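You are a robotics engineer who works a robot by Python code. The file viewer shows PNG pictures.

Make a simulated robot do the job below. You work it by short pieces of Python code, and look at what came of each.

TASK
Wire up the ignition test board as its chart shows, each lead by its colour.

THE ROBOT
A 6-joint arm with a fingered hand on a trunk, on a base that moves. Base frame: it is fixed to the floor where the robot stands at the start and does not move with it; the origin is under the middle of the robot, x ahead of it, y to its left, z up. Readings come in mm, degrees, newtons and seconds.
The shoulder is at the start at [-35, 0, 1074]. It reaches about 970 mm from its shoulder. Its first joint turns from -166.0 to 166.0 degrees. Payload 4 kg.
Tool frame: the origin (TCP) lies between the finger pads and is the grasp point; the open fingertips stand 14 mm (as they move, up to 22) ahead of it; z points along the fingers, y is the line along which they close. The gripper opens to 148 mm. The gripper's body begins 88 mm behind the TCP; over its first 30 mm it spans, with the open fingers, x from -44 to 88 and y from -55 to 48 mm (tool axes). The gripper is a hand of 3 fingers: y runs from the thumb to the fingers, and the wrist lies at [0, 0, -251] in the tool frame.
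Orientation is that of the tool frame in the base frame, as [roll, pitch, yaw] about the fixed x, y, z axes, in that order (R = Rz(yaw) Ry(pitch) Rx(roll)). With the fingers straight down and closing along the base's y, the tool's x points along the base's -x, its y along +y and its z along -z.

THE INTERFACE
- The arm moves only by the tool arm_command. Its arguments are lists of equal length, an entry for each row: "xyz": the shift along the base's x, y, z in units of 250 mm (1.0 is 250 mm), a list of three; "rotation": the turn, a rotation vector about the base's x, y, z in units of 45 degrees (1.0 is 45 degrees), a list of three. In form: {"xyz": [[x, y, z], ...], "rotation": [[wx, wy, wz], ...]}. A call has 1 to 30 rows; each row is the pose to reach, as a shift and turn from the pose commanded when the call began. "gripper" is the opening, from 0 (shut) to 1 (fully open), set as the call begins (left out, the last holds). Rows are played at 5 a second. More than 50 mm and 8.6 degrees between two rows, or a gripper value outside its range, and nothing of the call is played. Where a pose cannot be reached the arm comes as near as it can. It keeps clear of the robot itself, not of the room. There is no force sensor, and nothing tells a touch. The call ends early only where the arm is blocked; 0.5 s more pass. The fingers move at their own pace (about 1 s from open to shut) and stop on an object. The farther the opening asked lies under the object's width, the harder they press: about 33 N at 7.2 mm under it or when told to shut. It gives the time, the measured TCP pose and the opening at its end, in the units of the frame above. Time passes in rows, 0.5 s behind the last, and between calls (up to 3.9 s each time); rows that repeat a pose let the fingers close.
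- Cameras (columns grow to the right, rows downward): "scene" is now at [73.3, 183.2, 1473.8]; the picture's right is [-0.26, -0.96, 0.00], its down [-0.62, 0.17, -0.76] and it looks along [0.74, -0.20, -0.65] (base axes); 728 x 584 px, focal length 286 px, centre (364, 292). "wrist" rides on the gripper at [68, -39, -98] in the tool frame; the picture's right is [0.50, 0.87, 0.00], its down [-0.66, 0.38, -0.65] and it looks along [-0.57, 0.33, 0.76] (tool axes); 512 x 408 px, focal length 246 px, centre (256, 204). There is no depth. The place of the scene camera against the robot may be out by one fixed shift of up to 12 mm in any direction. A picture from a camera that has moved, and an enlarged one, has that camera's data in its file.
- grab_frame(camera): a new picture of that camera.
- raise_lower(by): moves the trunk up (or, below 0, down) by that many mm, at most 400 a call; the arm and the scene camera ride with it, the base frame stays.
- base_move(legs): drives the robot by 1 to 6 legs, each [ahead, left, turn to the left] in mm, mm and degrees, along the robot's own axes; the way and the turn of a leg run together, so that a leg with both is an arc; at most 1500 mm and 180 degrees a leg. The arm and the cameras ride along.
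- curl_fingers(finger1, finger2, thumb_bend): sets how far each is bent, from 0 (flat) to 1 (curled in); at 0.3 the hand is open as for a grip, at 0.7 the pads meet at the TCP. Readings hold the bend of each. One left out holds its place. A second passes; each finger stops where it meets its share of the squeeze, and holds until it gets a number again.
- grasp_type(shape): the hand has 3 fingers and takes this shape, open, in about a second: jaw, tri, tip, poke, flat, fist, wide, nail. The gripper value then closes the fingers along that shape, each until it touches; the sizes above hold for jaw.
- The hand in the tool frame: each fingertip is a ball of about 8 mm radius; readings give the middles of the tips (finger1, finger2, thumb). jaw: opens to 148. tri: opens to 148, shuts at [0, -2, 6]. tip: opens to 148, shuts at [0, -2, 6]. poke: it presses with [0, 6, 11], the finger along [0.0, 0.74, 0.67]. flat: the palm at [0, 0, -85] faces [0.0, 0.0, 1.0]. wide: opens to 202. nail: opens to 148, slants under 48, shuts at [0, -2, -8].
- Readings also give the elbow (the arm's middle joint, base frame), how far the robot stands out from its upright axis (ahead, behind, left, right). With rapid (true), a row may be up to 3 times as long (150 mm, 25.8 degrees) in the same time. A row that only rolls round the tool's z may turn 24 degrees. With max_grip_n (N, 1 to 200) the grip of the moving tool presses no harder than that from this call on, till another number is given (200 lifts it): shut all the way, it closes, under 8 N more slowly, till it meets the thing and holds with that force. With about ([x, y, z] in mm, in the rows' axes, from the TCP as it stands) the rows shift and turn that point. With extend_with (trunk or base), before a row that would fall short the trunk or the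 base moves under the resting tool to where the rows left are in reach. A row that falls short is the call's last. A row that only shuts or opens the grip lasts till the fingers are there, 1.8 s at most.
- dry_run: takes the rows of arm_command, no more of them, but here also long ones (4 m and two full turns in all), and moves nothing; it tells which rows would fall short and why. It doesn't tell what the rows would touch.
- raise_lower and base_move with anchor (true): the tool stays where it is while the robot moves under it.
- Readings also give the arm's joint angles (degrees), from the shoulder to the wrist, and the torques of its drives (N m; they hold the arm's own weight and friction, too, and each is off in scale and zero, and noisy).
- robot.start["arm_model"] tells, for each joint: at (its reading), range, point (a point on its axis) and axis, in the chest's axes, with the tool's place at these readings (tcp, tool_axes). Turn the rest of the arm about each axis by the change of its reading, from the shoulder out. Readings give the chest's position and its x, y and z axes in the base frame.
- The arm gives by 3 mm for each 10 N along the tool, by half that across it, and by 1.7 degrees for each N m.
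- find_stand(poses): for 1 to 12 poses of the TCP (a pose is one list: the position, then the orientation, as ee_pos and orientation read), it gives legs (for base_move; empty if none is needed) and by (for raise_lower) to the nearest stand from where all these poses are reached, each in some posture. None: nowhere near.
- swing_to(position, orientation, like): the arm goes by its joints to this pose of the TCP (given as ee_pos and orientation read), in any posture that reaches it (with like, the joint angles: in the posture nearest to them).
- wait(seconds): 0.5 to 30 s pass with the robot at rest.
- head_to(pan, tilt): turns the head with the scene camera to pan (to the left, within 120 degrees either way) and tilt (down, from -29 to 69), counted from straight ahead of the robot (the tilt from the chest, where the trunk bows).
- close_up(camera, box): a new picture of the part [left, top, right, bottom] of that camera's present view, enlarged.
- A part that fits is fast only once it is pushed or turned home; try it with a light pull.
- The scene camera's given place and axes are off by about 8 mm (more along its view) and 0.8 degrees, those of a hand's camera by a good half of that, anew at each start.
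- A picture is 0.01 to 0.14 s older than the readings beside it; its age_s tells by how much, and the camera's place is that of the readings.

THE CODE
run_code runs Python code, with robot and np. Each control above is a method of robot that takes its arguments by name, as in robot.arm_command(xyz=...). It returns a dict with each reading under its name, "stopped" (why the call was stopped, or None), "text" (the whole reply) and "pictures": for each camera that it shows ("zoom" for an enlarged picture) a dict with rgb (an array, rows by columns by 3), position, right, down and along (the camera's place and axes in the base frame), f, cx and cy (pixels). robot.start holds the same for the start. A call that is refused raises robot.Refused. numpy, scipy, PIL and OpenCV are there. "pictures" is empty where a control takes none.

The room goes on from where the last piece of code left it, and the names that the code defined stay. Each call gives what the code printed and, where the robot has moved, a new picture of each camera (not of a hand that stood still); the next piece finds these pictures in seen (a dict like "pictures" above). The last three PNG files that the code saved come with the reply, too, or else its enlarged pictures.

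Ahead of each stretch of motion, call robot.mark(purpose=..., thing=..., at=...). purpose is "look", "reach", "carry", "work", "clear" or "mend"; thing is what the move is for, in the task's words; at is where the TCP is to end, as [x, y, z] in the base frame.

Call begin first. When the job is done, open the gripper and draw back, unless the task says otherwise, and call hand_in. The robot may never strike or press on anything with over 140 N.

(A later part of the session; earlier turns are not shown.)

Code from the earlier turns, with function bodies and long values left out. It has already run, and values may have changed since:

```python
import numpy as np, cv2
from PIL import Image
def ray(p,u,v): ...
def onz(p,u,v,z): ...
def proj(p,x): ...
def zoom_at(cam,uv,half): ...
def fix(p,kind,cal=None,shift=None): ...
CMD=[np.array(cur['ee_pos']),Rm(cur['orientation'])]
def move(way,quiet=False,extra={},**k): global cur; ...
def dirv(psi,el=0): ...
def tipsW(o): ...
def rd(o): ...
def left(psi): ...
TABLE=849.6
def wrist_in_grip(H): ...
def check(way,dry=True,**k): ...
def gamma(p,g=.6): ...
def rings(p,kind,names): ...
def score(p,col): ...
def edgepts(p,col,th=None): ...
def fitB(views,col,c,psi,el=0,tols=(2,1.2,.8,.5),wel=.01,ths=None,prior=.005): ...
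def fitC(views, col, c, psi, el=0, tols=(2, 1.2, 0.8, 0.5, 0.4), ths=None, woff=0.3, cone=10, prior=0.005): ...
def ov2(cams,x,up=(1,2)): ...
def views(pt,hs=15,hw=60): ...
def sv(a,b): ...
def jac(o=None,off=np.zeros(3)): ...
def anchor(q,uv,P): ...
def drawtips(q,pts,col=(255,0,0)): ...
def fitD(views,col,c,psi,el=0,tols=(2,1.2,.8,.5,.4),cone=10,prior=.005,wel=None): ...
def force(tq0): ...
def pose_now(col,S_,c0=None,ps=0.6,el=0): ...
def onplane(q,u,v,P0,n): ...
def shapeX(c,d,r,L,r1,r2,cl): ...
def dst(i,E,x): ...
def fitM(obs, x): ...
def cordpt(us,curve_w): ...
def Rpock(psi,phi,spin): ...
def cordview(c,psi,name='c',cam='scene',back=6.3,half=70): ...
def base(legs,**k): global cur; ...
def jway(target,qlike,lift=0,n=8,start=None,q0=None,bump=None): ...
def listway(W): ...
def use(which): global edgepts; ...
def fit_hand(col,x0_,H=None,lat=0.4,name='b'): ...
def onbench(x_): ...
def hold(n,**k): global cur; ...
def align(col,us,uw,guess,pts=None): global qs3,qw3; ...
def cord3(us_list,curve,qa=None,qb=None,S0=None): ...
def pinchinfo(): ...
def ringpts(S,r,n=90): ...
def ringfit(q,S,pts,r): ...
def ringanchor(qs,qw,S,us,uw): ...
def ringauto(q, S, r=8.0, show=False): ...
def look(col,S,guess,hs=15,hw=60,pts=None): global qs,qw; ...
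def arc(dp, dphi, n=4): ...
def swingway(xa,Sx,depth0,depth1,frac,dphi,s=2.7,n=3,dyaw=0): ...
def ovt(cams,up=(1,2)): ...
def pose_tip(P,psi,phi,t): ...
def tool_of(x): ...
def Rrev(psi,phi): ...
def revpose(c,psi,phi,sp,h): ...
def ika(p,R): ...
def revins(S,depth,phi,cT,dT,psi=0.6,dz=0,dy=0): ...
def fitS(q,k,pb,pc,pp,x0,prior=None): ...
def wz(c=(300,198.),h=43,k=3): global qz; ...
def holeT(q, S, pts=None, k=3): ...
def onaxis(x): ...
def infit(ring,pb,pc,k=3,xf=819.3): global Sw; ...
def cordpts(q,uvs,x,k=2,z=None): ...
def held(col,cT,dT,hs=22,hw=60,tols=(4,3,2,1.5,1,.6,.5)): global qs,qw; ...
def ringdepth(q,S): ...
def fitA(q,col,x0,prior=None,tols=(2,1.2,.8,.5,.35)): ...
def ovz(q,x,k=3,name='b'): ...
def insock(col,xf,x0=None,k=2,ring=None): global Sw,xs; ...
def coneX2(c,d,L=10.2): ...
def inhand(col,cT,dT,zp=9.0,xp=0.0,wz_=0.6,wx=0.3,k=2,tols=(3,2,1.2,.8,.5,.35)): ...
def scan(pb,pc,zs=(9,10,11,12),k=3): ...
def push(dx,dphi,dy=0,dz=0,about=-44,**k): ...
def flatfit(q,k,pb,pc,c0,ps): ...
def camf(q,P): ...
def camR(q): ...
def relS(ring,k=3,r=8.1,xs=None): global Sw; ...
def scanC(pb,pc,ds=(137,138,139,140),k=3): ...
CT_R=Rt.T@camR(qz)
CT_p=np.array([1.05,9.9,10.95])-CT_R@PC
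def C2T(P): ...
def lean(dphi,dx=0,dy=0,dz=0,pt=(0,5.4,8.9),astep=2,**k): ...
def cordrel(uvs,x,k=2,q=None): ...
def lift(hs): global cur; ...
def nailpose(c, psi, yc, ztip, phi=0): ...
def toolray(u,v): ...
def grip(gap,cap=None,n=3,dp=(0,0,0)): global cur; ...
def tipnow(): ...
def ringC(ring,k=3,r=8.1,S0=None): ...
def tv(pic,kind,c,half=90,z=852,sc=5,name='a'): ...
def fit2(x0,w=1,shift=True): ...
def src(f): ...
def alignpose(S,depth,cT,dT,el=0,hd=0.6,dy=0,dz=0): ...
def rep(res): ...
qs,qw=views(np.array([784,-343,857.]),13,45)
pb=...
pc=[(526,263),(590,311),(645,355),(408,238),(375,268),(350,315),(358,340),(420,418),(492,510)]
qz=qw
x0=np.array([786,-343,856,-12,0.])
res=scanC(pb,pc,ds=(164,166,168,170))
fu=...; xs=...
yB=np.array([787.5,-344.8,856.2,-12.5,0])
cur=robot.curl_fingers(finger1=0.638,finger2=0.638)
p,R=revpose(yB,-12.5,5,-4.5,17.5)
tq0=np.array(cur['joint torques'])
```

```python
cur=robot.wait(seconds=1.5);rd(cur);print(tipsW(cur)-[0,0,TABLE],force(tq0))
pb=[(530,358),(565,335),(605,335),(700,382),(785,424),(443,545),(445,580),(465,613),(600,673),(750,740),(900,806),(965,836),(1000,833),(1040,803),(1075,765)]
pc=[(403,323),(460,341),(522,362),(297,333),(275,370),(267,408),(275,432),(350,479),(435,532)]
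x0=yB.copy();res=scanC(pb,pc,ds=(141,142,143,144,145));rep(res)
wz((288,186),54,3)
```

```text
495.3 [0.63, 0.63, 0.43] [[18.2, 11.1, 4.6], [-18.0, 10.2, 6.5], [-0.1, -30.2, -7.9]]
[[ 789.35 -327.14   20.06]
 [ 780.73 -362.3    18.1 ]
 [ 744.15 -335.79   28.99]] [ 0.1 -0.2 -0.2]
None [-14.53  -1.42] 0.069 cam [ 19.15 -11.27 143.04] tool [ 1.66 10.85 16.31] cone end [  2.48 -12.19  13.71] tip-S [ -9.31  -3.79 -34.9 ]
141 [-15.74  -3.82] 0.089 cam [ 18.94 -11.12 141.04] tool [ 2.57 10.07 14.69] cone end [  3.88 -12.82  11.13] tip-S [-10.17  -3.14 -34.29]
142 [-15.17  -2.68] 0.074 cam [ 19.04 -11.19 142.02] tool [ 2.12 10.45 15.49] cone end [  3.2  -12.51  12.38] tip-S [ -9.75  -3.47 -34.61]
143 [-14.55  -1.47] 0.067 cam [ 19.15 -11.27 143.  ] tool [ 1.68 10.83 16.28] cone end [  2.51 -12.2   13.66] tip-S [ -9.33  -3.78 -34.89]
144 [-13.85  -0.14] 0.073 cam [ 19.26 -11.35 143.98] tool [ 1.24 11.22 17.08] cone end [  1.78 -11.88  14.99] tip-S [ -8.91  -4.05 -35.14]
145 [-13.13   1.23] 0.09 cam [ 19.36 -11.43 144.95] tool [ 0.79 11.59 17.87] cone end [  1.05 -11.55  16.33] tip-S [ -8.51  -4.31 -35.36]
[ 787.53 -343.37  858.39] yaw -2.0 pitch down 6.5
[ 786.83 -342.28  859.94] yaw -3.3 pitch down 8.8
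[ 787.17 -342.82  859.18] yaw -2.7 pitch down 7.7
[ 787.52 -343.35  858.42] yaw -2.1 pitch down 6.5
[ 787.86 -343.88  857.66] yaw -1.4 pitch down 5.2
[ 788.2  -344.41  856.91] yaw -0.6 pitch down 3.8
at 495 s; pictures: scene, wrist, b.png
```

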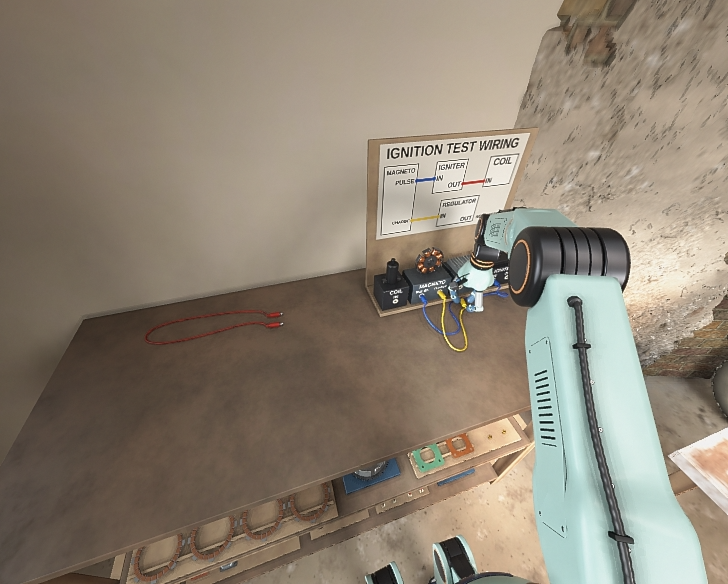

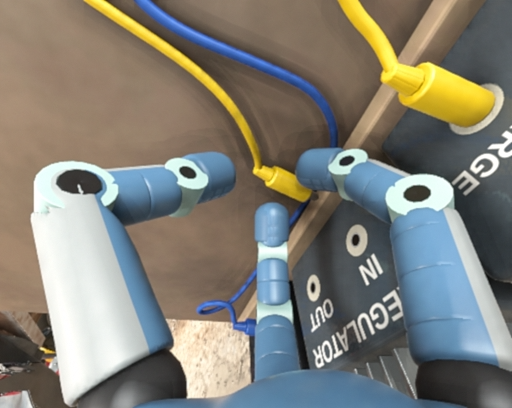

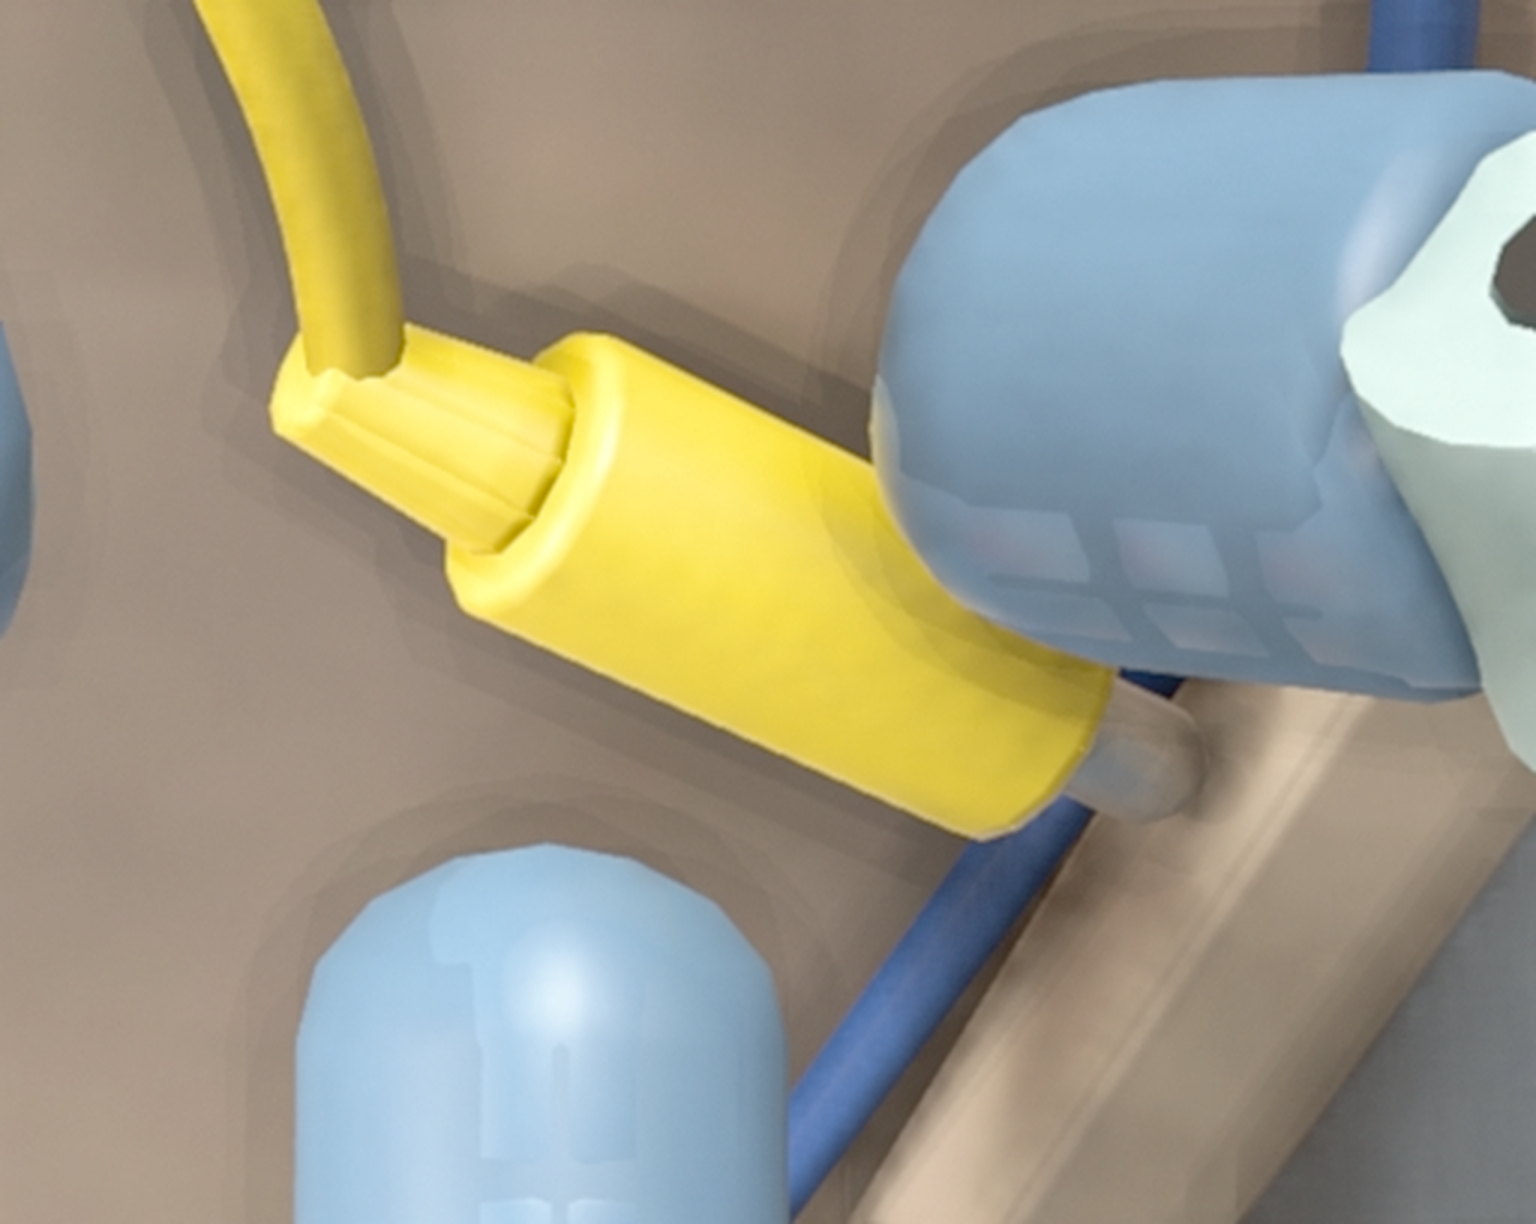

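```python
p=CMD[0]-0.7*dirv(-12.5)-0.3*left(-12.5)+[0,0,-7.6]
o=move([(p,CMD[1])],step=2.8);print('F',force(tq0),tipsW(cur)[:,2]-TABLE)
cur=robot.curl_fingers(finger1=0.685,finger2=0.685);rd(cur);print('F',force(tq0),cur['ee_pos'])
robot.mark(purpose='mend',thing='yellow plug: rest its pin on the ledge for a deeper grip',at=[783.,-345.,863.])
pickz=CMD[0][2]
lift((1,2.5,4,6.5,9))
wz((288,190),54,3)
```

```text
t 496.3 pos [774.2, -342.9, 865.7] err [-0.16 -0.71  0.89] aerr [ 0.02  0.1  -0.1 ] 
 q [27.6, 48.4, 0.0, 61.2, 6.7, 57.1, -17.6] tips [[18.2, 11.1, 4.6], [-18.0, 10.2, 6.5], [-0.1, -30.2, -7.9]] [0.63, 0.63, 0.43] base [200.5, -43.6, 0.4] chest [136.7, -41.3, 1078.7]
F [0.  0.1 0.5] [12.46 10.5  21.39]
497.6 [0.66, 0.67, 0.43] [[13.0, 7.1, 7.1], [-11.7, 6.5, 6.9], [-0.1, -30.2, -7.9]]
F [ 0.   0.  -0.2] [774.1, -342.9, 865.9]
498.9 [0.67, 0.68, 0.43] [[11.8, 6.6, 6.5], [-10.5, 6.3, 6.0], [-0.1, -30.2, -7.9]]
[773.1, -342.2, 875.1] F [ 0.1 -0.1  0.4]
[[ 782.63 -332.24   19.59]
 [ 777.44 -353.93   20.06]
 [ 743.05 -335.59   30.79]]
at 499 s; pictures: scene, wrist, b.png
```

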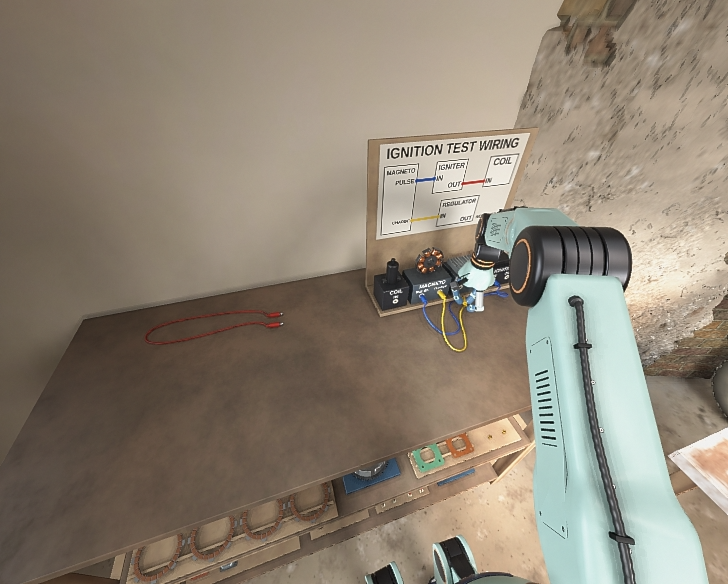

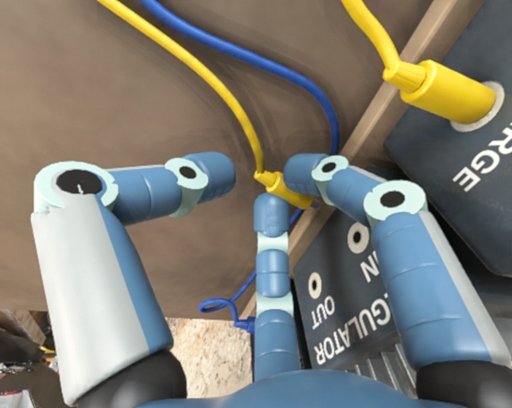

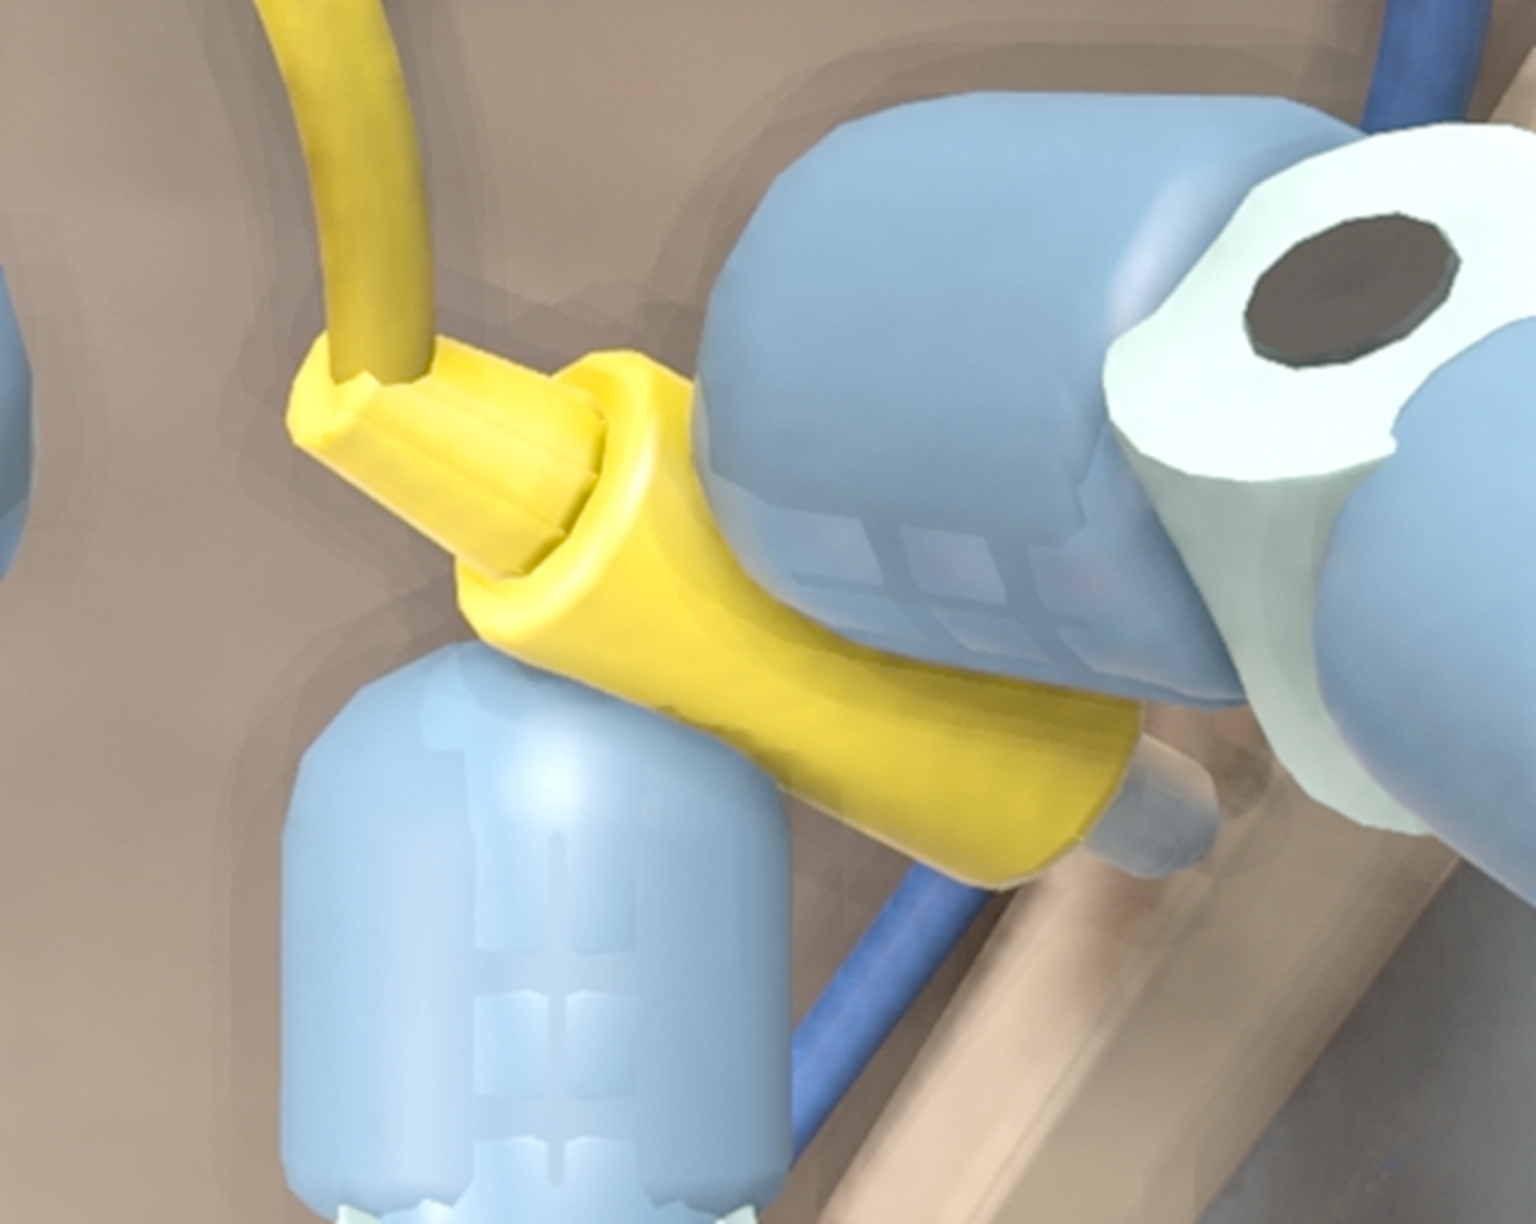

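```python
pb=[(552,378),(590,354),(632,351),(688,380),(456,560),(458,600),(478,636),(520,662),(790,791),(880,835),(965,880),(1005,888),(1040,875),(1082,840),(1125,775),(1140,735),(1141,708)]
pc=[(440,336),(490,353),(545,375),(322,337),(297,375),(286,415),(295,445),(370,494),(448,547)]
x0=yB+[0,0,9,0,0];res=scanC(pb,pc,ds=(137,138,139,140));rep(res)
for nm,z_,L in [('foot',851.0,[(820,1222),(925,1050),(1025,893)]),('edge',861.0,[(985,1222),(1100,1060),(1210,908)]),('module',861.0,[(1197,1222),(1330,1040),(1450,875)])]:
    print(nm,[onz(qz,u/3,v/3,z_).round(1).tolist() for u,v in L])
```

```text
None [-18.41  -2.51] 0.081 cam [ 19.22  -7.17 136.56] tool [ 2.66 10.38  8.73] cone end [  4.98 -12.5    5.69] tip-S [-13.13  -5.14 -26.57]
137 [-18.15  -2.01] 0.081 cam [ 19.27  -7.19 136.99] tool [ 2.46 10.56  9.06] cone end [  4.68 -12.36   6.23] tip-S [-12.94  -5.28 -26.69]
138 [-17.52  -0.77] 0.09 cam [ 19.39  -7.23 137.97] tool [ 2.   10.96  9.84] cone end [  3.96 -12.03   7.5 ] tip-S [-12.49  -5.6  -26.95]
139 [-16.87   0.5 ] 0.107 cam [ 19.51  -7.28 138.94] tool [ 1.55 11.36 10.61] cone end [  3.24 -11.7    8.78] tip-S [-12.06  -5.91 -27.19]
140 [-16.17   1.84] 0.13 cam [ 19.63  -7.33 139.91] tool [ 1.09 11.77 11.38] cone end [  2.51 -11.35  10.08] tip-S [-11.64  -6.2  -27.4 ]
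[ 784.15 -343.28  867.15] yaw -5.8 pitch down 7.5
[ 784.3  -343.52  866.83] yaw -5.5 pitch down 7.0
[ 784.66 -344.07  866.1 ] yaw -4.9 pitch down 5.8
[ 785.02 -344.62  865.37] yaw -4.2 pitch down 4.5
[ 785.37 -345.17  864.64] yaw -3.5 pitch down 3.2
foot [[809.8, -393.4, 851.0], [809.6, -379.7, 851.0], [809.7, -368.2, 851.0]]
edge [[811.3, -381.0, 861.0], [811.6, -368.9, 861.0], [811.9, -358.5, 861.0]]
module [[821.8, -378.5, 861.0], [821.7, -365.0, 861.0], [821.7, -353.9, 861.0]]
at 499 s; pictures: none, as the robot has not moved
```

```python
q=fix(robot.grab_frame(camera='scene')['pictures']['scene'],'scene')
qs=fix(zoom_at('scene',proj(q,np.array([812,-130,860.])),22),'scene')
Image.fromarray(gamma(qs)).resize((1456,1168),Image.LANCZOS).save('a.png')
```

```text
at 499 s; pictures: a.png
```

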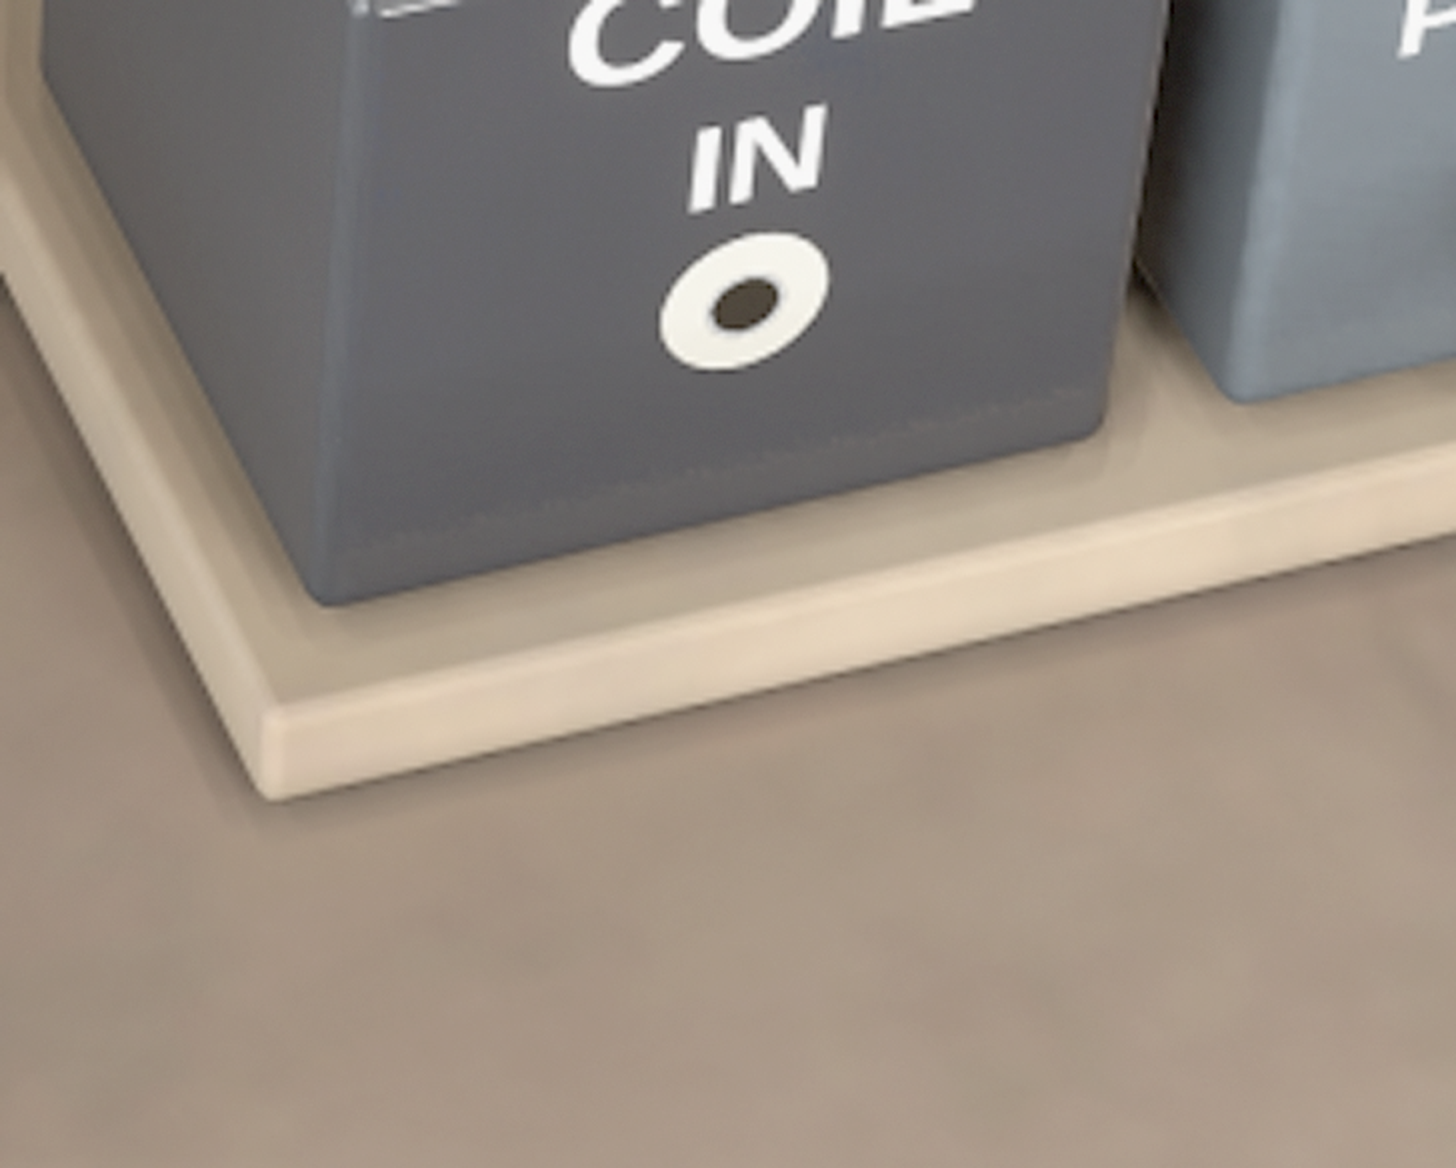

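```python
def onxx(q,u,v,x):
    o_,d_=ray(q,u,v);return o_+d_*(x-o_[0])/d_[0]
f=onz(qs,800/2,682/2,849.6);print('foot',f)
print('top edge',onxx(qs,810/2,586/2,f[0]+0.5))
m=onz(qs,760/2,511/2,onxx(qs,810/2,586/2,f[0]+0.5)[2]);print('module foot',m)
print('socket',onxx(qs,745/2,303/2,m[0]))
```

```text
foot [ 807.44 -136.2   849.6 ]
top edge [ 807.94 -136.27  861.77]
module foot [ 818.42 -135.5   861.77]
socket [ 818.42 -131.54  889.48]
at 499 s; pictures: none, as the robot has not moved
```

```python
def toolray(u,v,n,c):
    d=CT_R@np.array([(u-256)/246,(v-204)/246,1]);n=np.array(n,float);return CT_p+d*(c-n@CT_p)/(n@d)
print('thumb DIP',toolray(186,171,[1,0,0],9),'PIP',toolray(80,181,[1,0,0],10))
for uv in [(225,153),(205,152),(186,158),(170,163),(120,168),(80,161),(45,170),(34,190)]: print(uv,toolray(*uv,[1,0,0],3).round(1))
n1=[0.5,-0.866,0]
print('f1 DIP',toolray(329,166,n1,9),'PIP',toolray(392,199,n1,10))
qq=fix(zoom_at('wrist',np.array([140,180.]),115),'wrist');Image.fromarray(gamma(qq)).resize((1024,816),Image.LANCZOS).save('b.png')
```

```text
thumb DIP [  9.   -45.37 -23.23] PIP [ 10.   -68.81 -47.71]
(225, 153) [  3.  -30.6  13.1]
(205, 152) [  3.  -40.3   5.2]
(186, 158) [  3.  -47.1  -6.4]
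(170, 163) [  3.  -51.9 -14.6]
(120, 168) [  3.  -65.2 -29. ]
(80, 161) [  3.  -75.4 -33.2]
(45, 170) [  3.  -79.9 -41.9]
(34, 190) [  3.  -77.9 -49.7]
f1 DIP [31.73  7.93 -7.46] PIP [ 44.13  13.93 -39.28]
at 499 s; pictures: b.png
```

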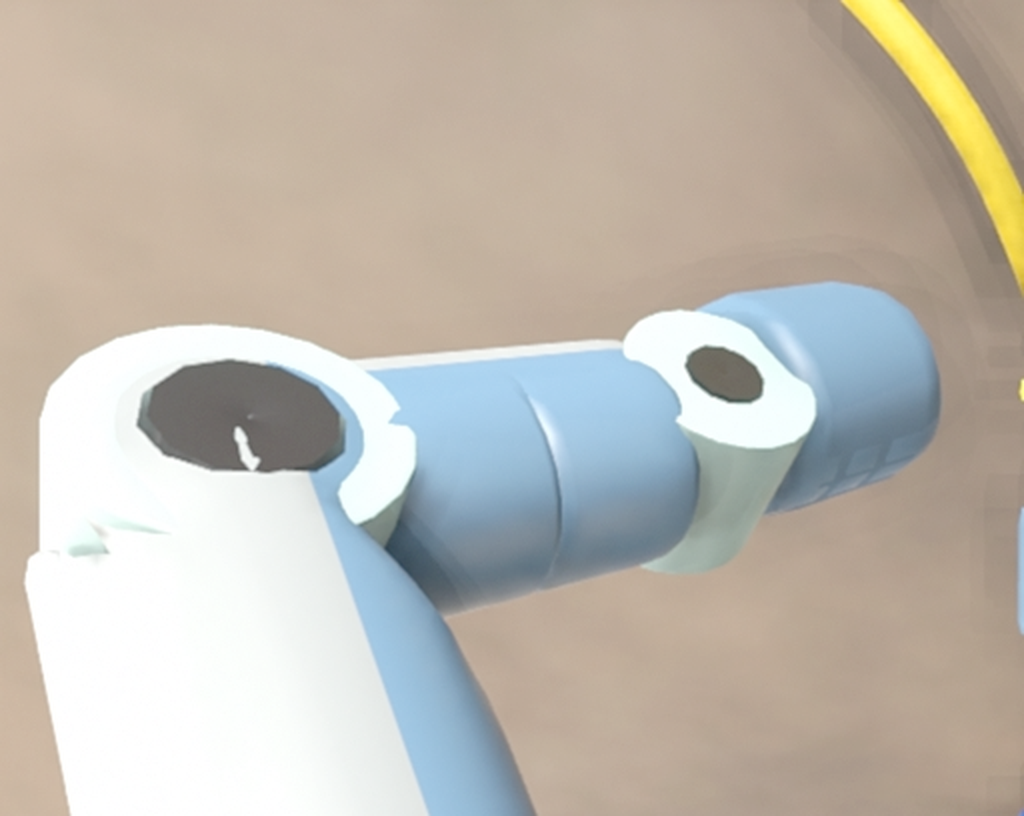

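```python
r_=res[2];PC=camf(qz,r_[:3]);DC=camR(qz).T@dirv(r_[3],r_[4]);cT=CT_p+CT_R@PC;dT=CT_R@DC
offc=r_[:3]-(CMD[0]+CMD[1]@cT);print('cam-CMD',offc)
R=Rrev(3,20);c=np.array([792.0,-345,861.0])-offc;p=c-R@cT;print(p,R@dT,(p+R@np.array([0,6.4,6.2]))[2])
p[2]=864.9
Rh=Rrev(-5,13);ph=(r_[:3]-offc+[1,0,1.5])-Rh@cT
o=move([(ph,Rh),(p+[0,0,3],R),(p,R)],step=2.5,astep=3);print('F',force(tq0),tipsW(cur)[:,2]-TABLE)
wz((292,190),54,3)
```

```text
cam-CMD [-1.63 -1.28  1.14]
[ 780.09 -346.44  865.36] [ 0.97 -0.03  0.24] 861.7193663398265
t 501.3 pos [779.9, -347.6, 866.7] err [-0.19 -1.16  1.8 ] aerr [ 0.11 -0.19 -0.1 ] 
 q [31.2, 42.5, 0.0, 76.7, 26.1, 38.1, -51.3] tips [[11.8, 6.6, 6.5], [-10.5, 6.3, 6.0], [-0.1, -30.2, -7.9]] [0.67, 0.68, 0.43] base [200.5, -43.6, 0.4] chest [136.6, -41.3, 1078.7]
F [ 1.7 -1.  -3.9] [13.3  13.63 14.09]
at 501 s; pictures: scene, wrist, b.png
```

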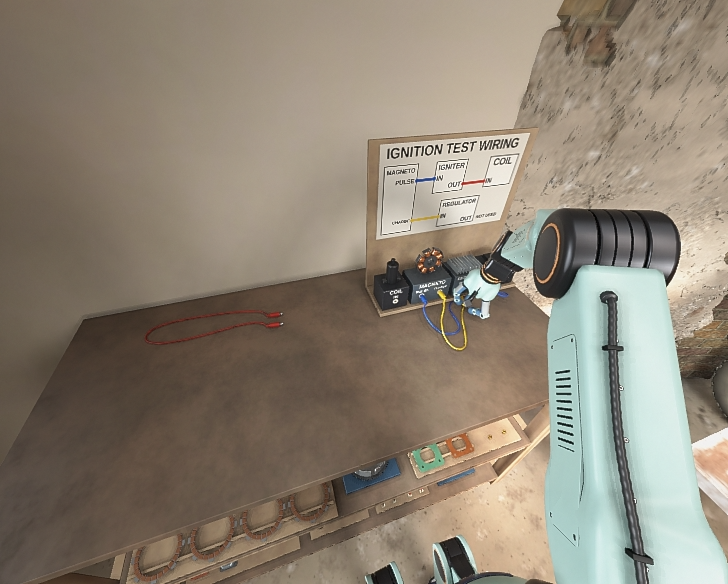

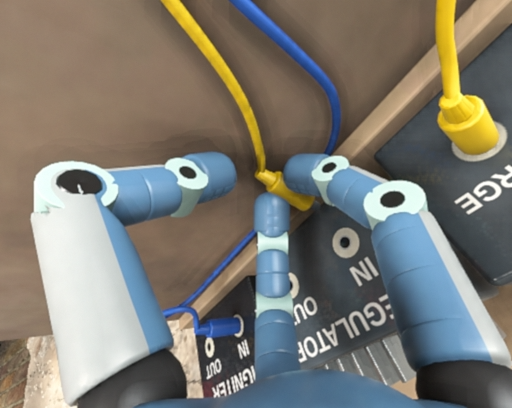

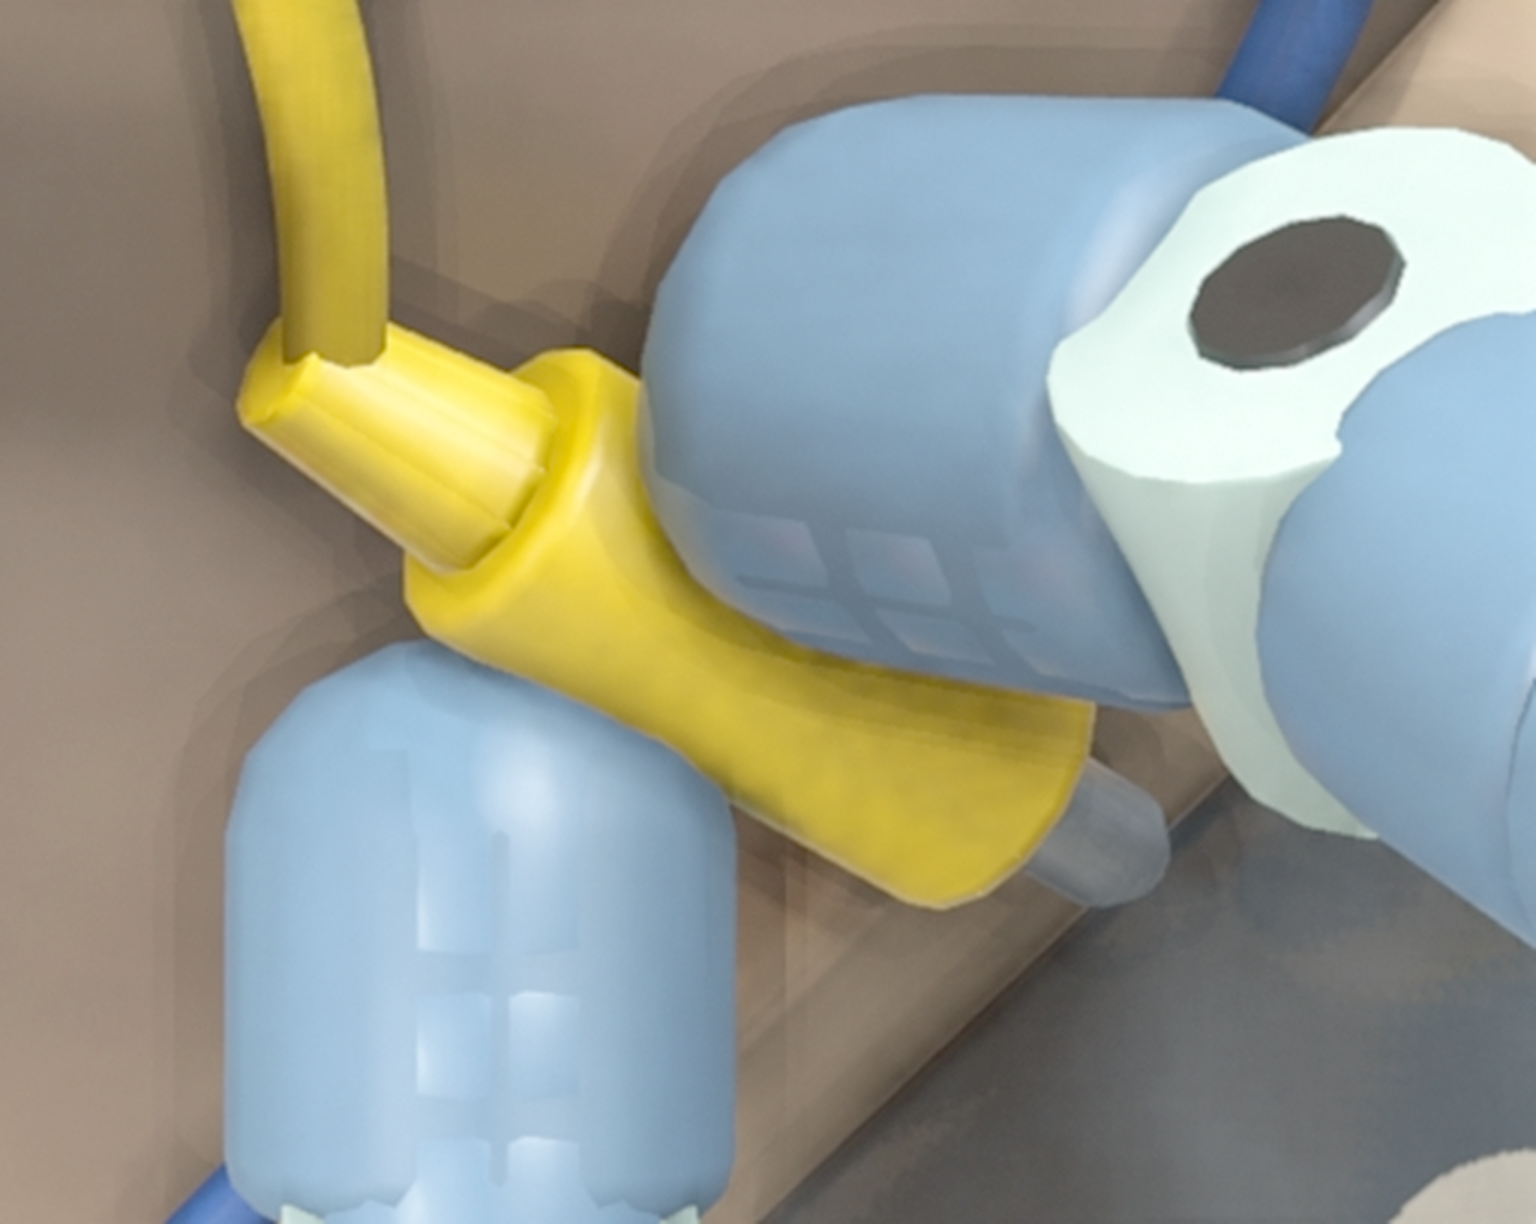

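```python
tq0=np.array(cur['joint torques'])
pb=[(510,374),(545,353),(588,350),(636,379),(404,550),(405,598),(425,630),(470,659),(740,805),(820,851),(905,900),(945,909),(985,895),(1025,862),(1072,795),(1092,740),(1096,710)]
pc=[(392,323),(445,345),(503,371),(278,320),(250,360),(236,403),(245,428),(320,484),(397,541)]
c_,d2,t_=tipnow();x0=np.r_[c_,-2,15];res=scanC(pb,pc,ds=(137,138,139));rep(res)
print('module foot',[onz(qz,u/3,v/3,863.5).round(1).tolist() for u,v in [(760,1222),(950,1040),(1225,778)]])
print('ledge foot',onz(qz,1320/3,130/3,851.5),onz(qz,1435/3,5/3,851.5))
```

```text
None [-4.23 15.23] 0.079 cam [ 19.37  -6.77 136.03] tool [ 2.78 10.49  8.07] cone end [  5.48 -12.47   6.12] tip-S [ -5.22  -0.17 -24.33]
137 [-3.64 16.52] 0.083 cam [ 19.49  -6.82 136.98] tool [ 2.33 10.88  8.81] cone end [  4.79 -12.14   7.38] tip-S [ -4.69  -0.35 -24.41]
138 [-2.95 17.97] 0.096 cam [ 19.6   -6.86 137.95] tool [ 1.87 11.28  9.59] cone end [  4.05 -11.8    8.72] tip-S [ -4.18  -0.52 -24.46]
139 [-2.19 19.52] 0.117 cam [ 19.72  -6.91 138.93] tool [ 1.42 11.68 10.36] cone end [  3.28 -11.44  10.11] tip-S [ -3.7   -0.65 -24.48]
[ 791.75 -343.73  862.59] yaw -6.7 pitch down 4.8
[ 792.39 -344.15  862.03] yaw -6.1 pitch down 3.6
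[ 793.06 -344.57  861.44] yaw -5.4 pitch down 2.1
[ 793.72 -345.    860.85] yaw -4.6 pitch down 0.6
module foot [[820.6, -376.4, 863.5], [820.4, -362.0, 863.5], [820.2, -343.4, 863.5]]
ledge foot [ 809.16 -320.13  851.5 ] [ 809.03 -313.67  851.5 ]
at 501 s; pictures: none, as the robot has not moved
```

```python
o=move([(CMD[0]+[0,0,-2.7],CMD[1])],step=1.4);print('F',force(tq0),tipsW(cur)[:,2]-TABLE)
wz((292,190),54,3)
```

```text
t 501.9 pos [779.7, -346.4, 865.6] err [-0.39  0.04  3.4 ] aerr [ 0.01 -0.2  -0.3 ] 
 q [31.2, 42.5, 0.0, 76.8, 26.3, 37.9, -51.5] tips [[11.8, 6.6, 6.5], [-10.5, 6.3, 6.0], [-0.1, -30.2, -7.9]] [0.67, 0.68, 0.43] base [200.5, -43.6, 0.4] chest [136.4, -41.2, 1078.7]
F [ 0.8 -0.6 -4.4] [12.18 12.54 12.99]
at 502 s; pictures: scene, wrist, b.png
```

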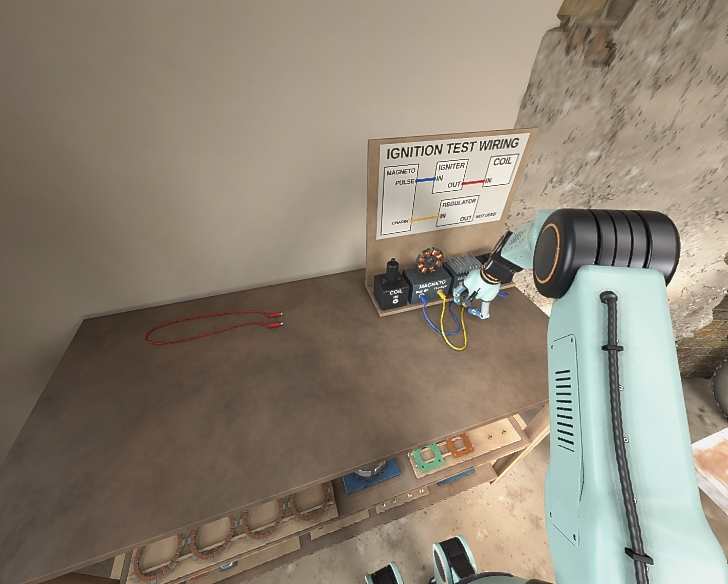

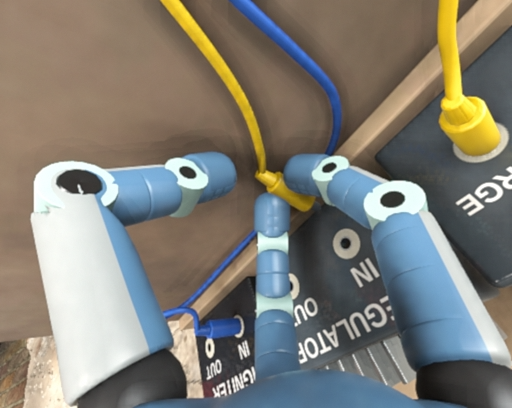

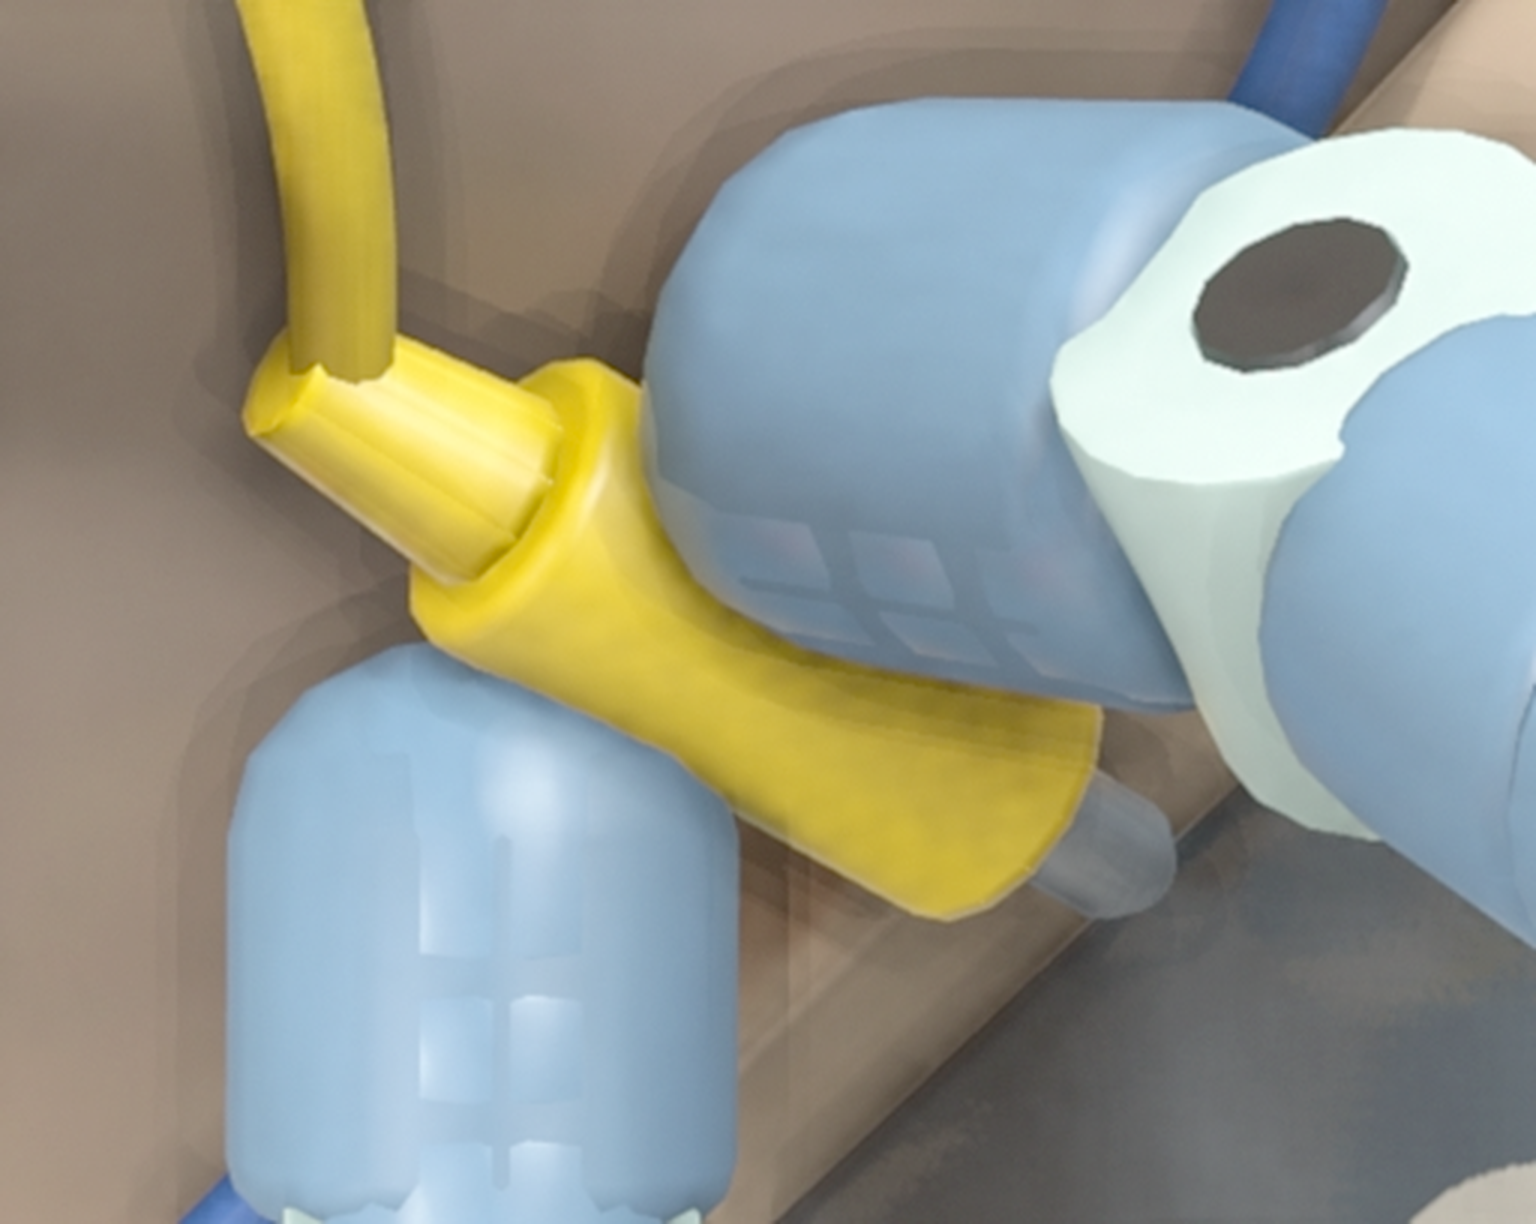

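```python
o=move([(CMD[0]+[0,0,3.4],CMD[1])],step=3.5,extra={'max_grip_n':20});print('F',force(tq0),tipsW(cur)[:,2]-TABLE)
cur=robot.curl_fingers(finger1=0.643,finger2=0.643);rd(cur);print('F',force(tq0),cur['ee_pos'])
wz((292,190),54,3)
```

```text
t 502.3 pos [779.5, -346.2, 866.1] err [-0.59  0.24  0.5 ] aerr [ 0.11 -0.09 -0.1 ] 
 q [31.3, 42.4, 0.0, 76.8, 26.2, 38.1, -51.4] tips [[11.8, 6.6, 6.5], [-10.5, 6.3, 6.0], [-0.1, -30.2, -7.9]] [0.67, 0.68, 0.43] base [200.5, -43.6, 0.4] chest [136.7, -41.3, 1078.7]
F [-0.7  0.6  2.2] [12.68 13.01 13.54]
503.2 [0.64, 0.64, 0.43] [[17.1, 10.2, 5.9], [-17.6, 9.3, 5.9], [-0.1, -30.2, -7.9]]
F [-0.3  0.3  1.3] [779.6, -346.3, 866.3]
at 503 s; pictures: scene, wrist, b.png
```

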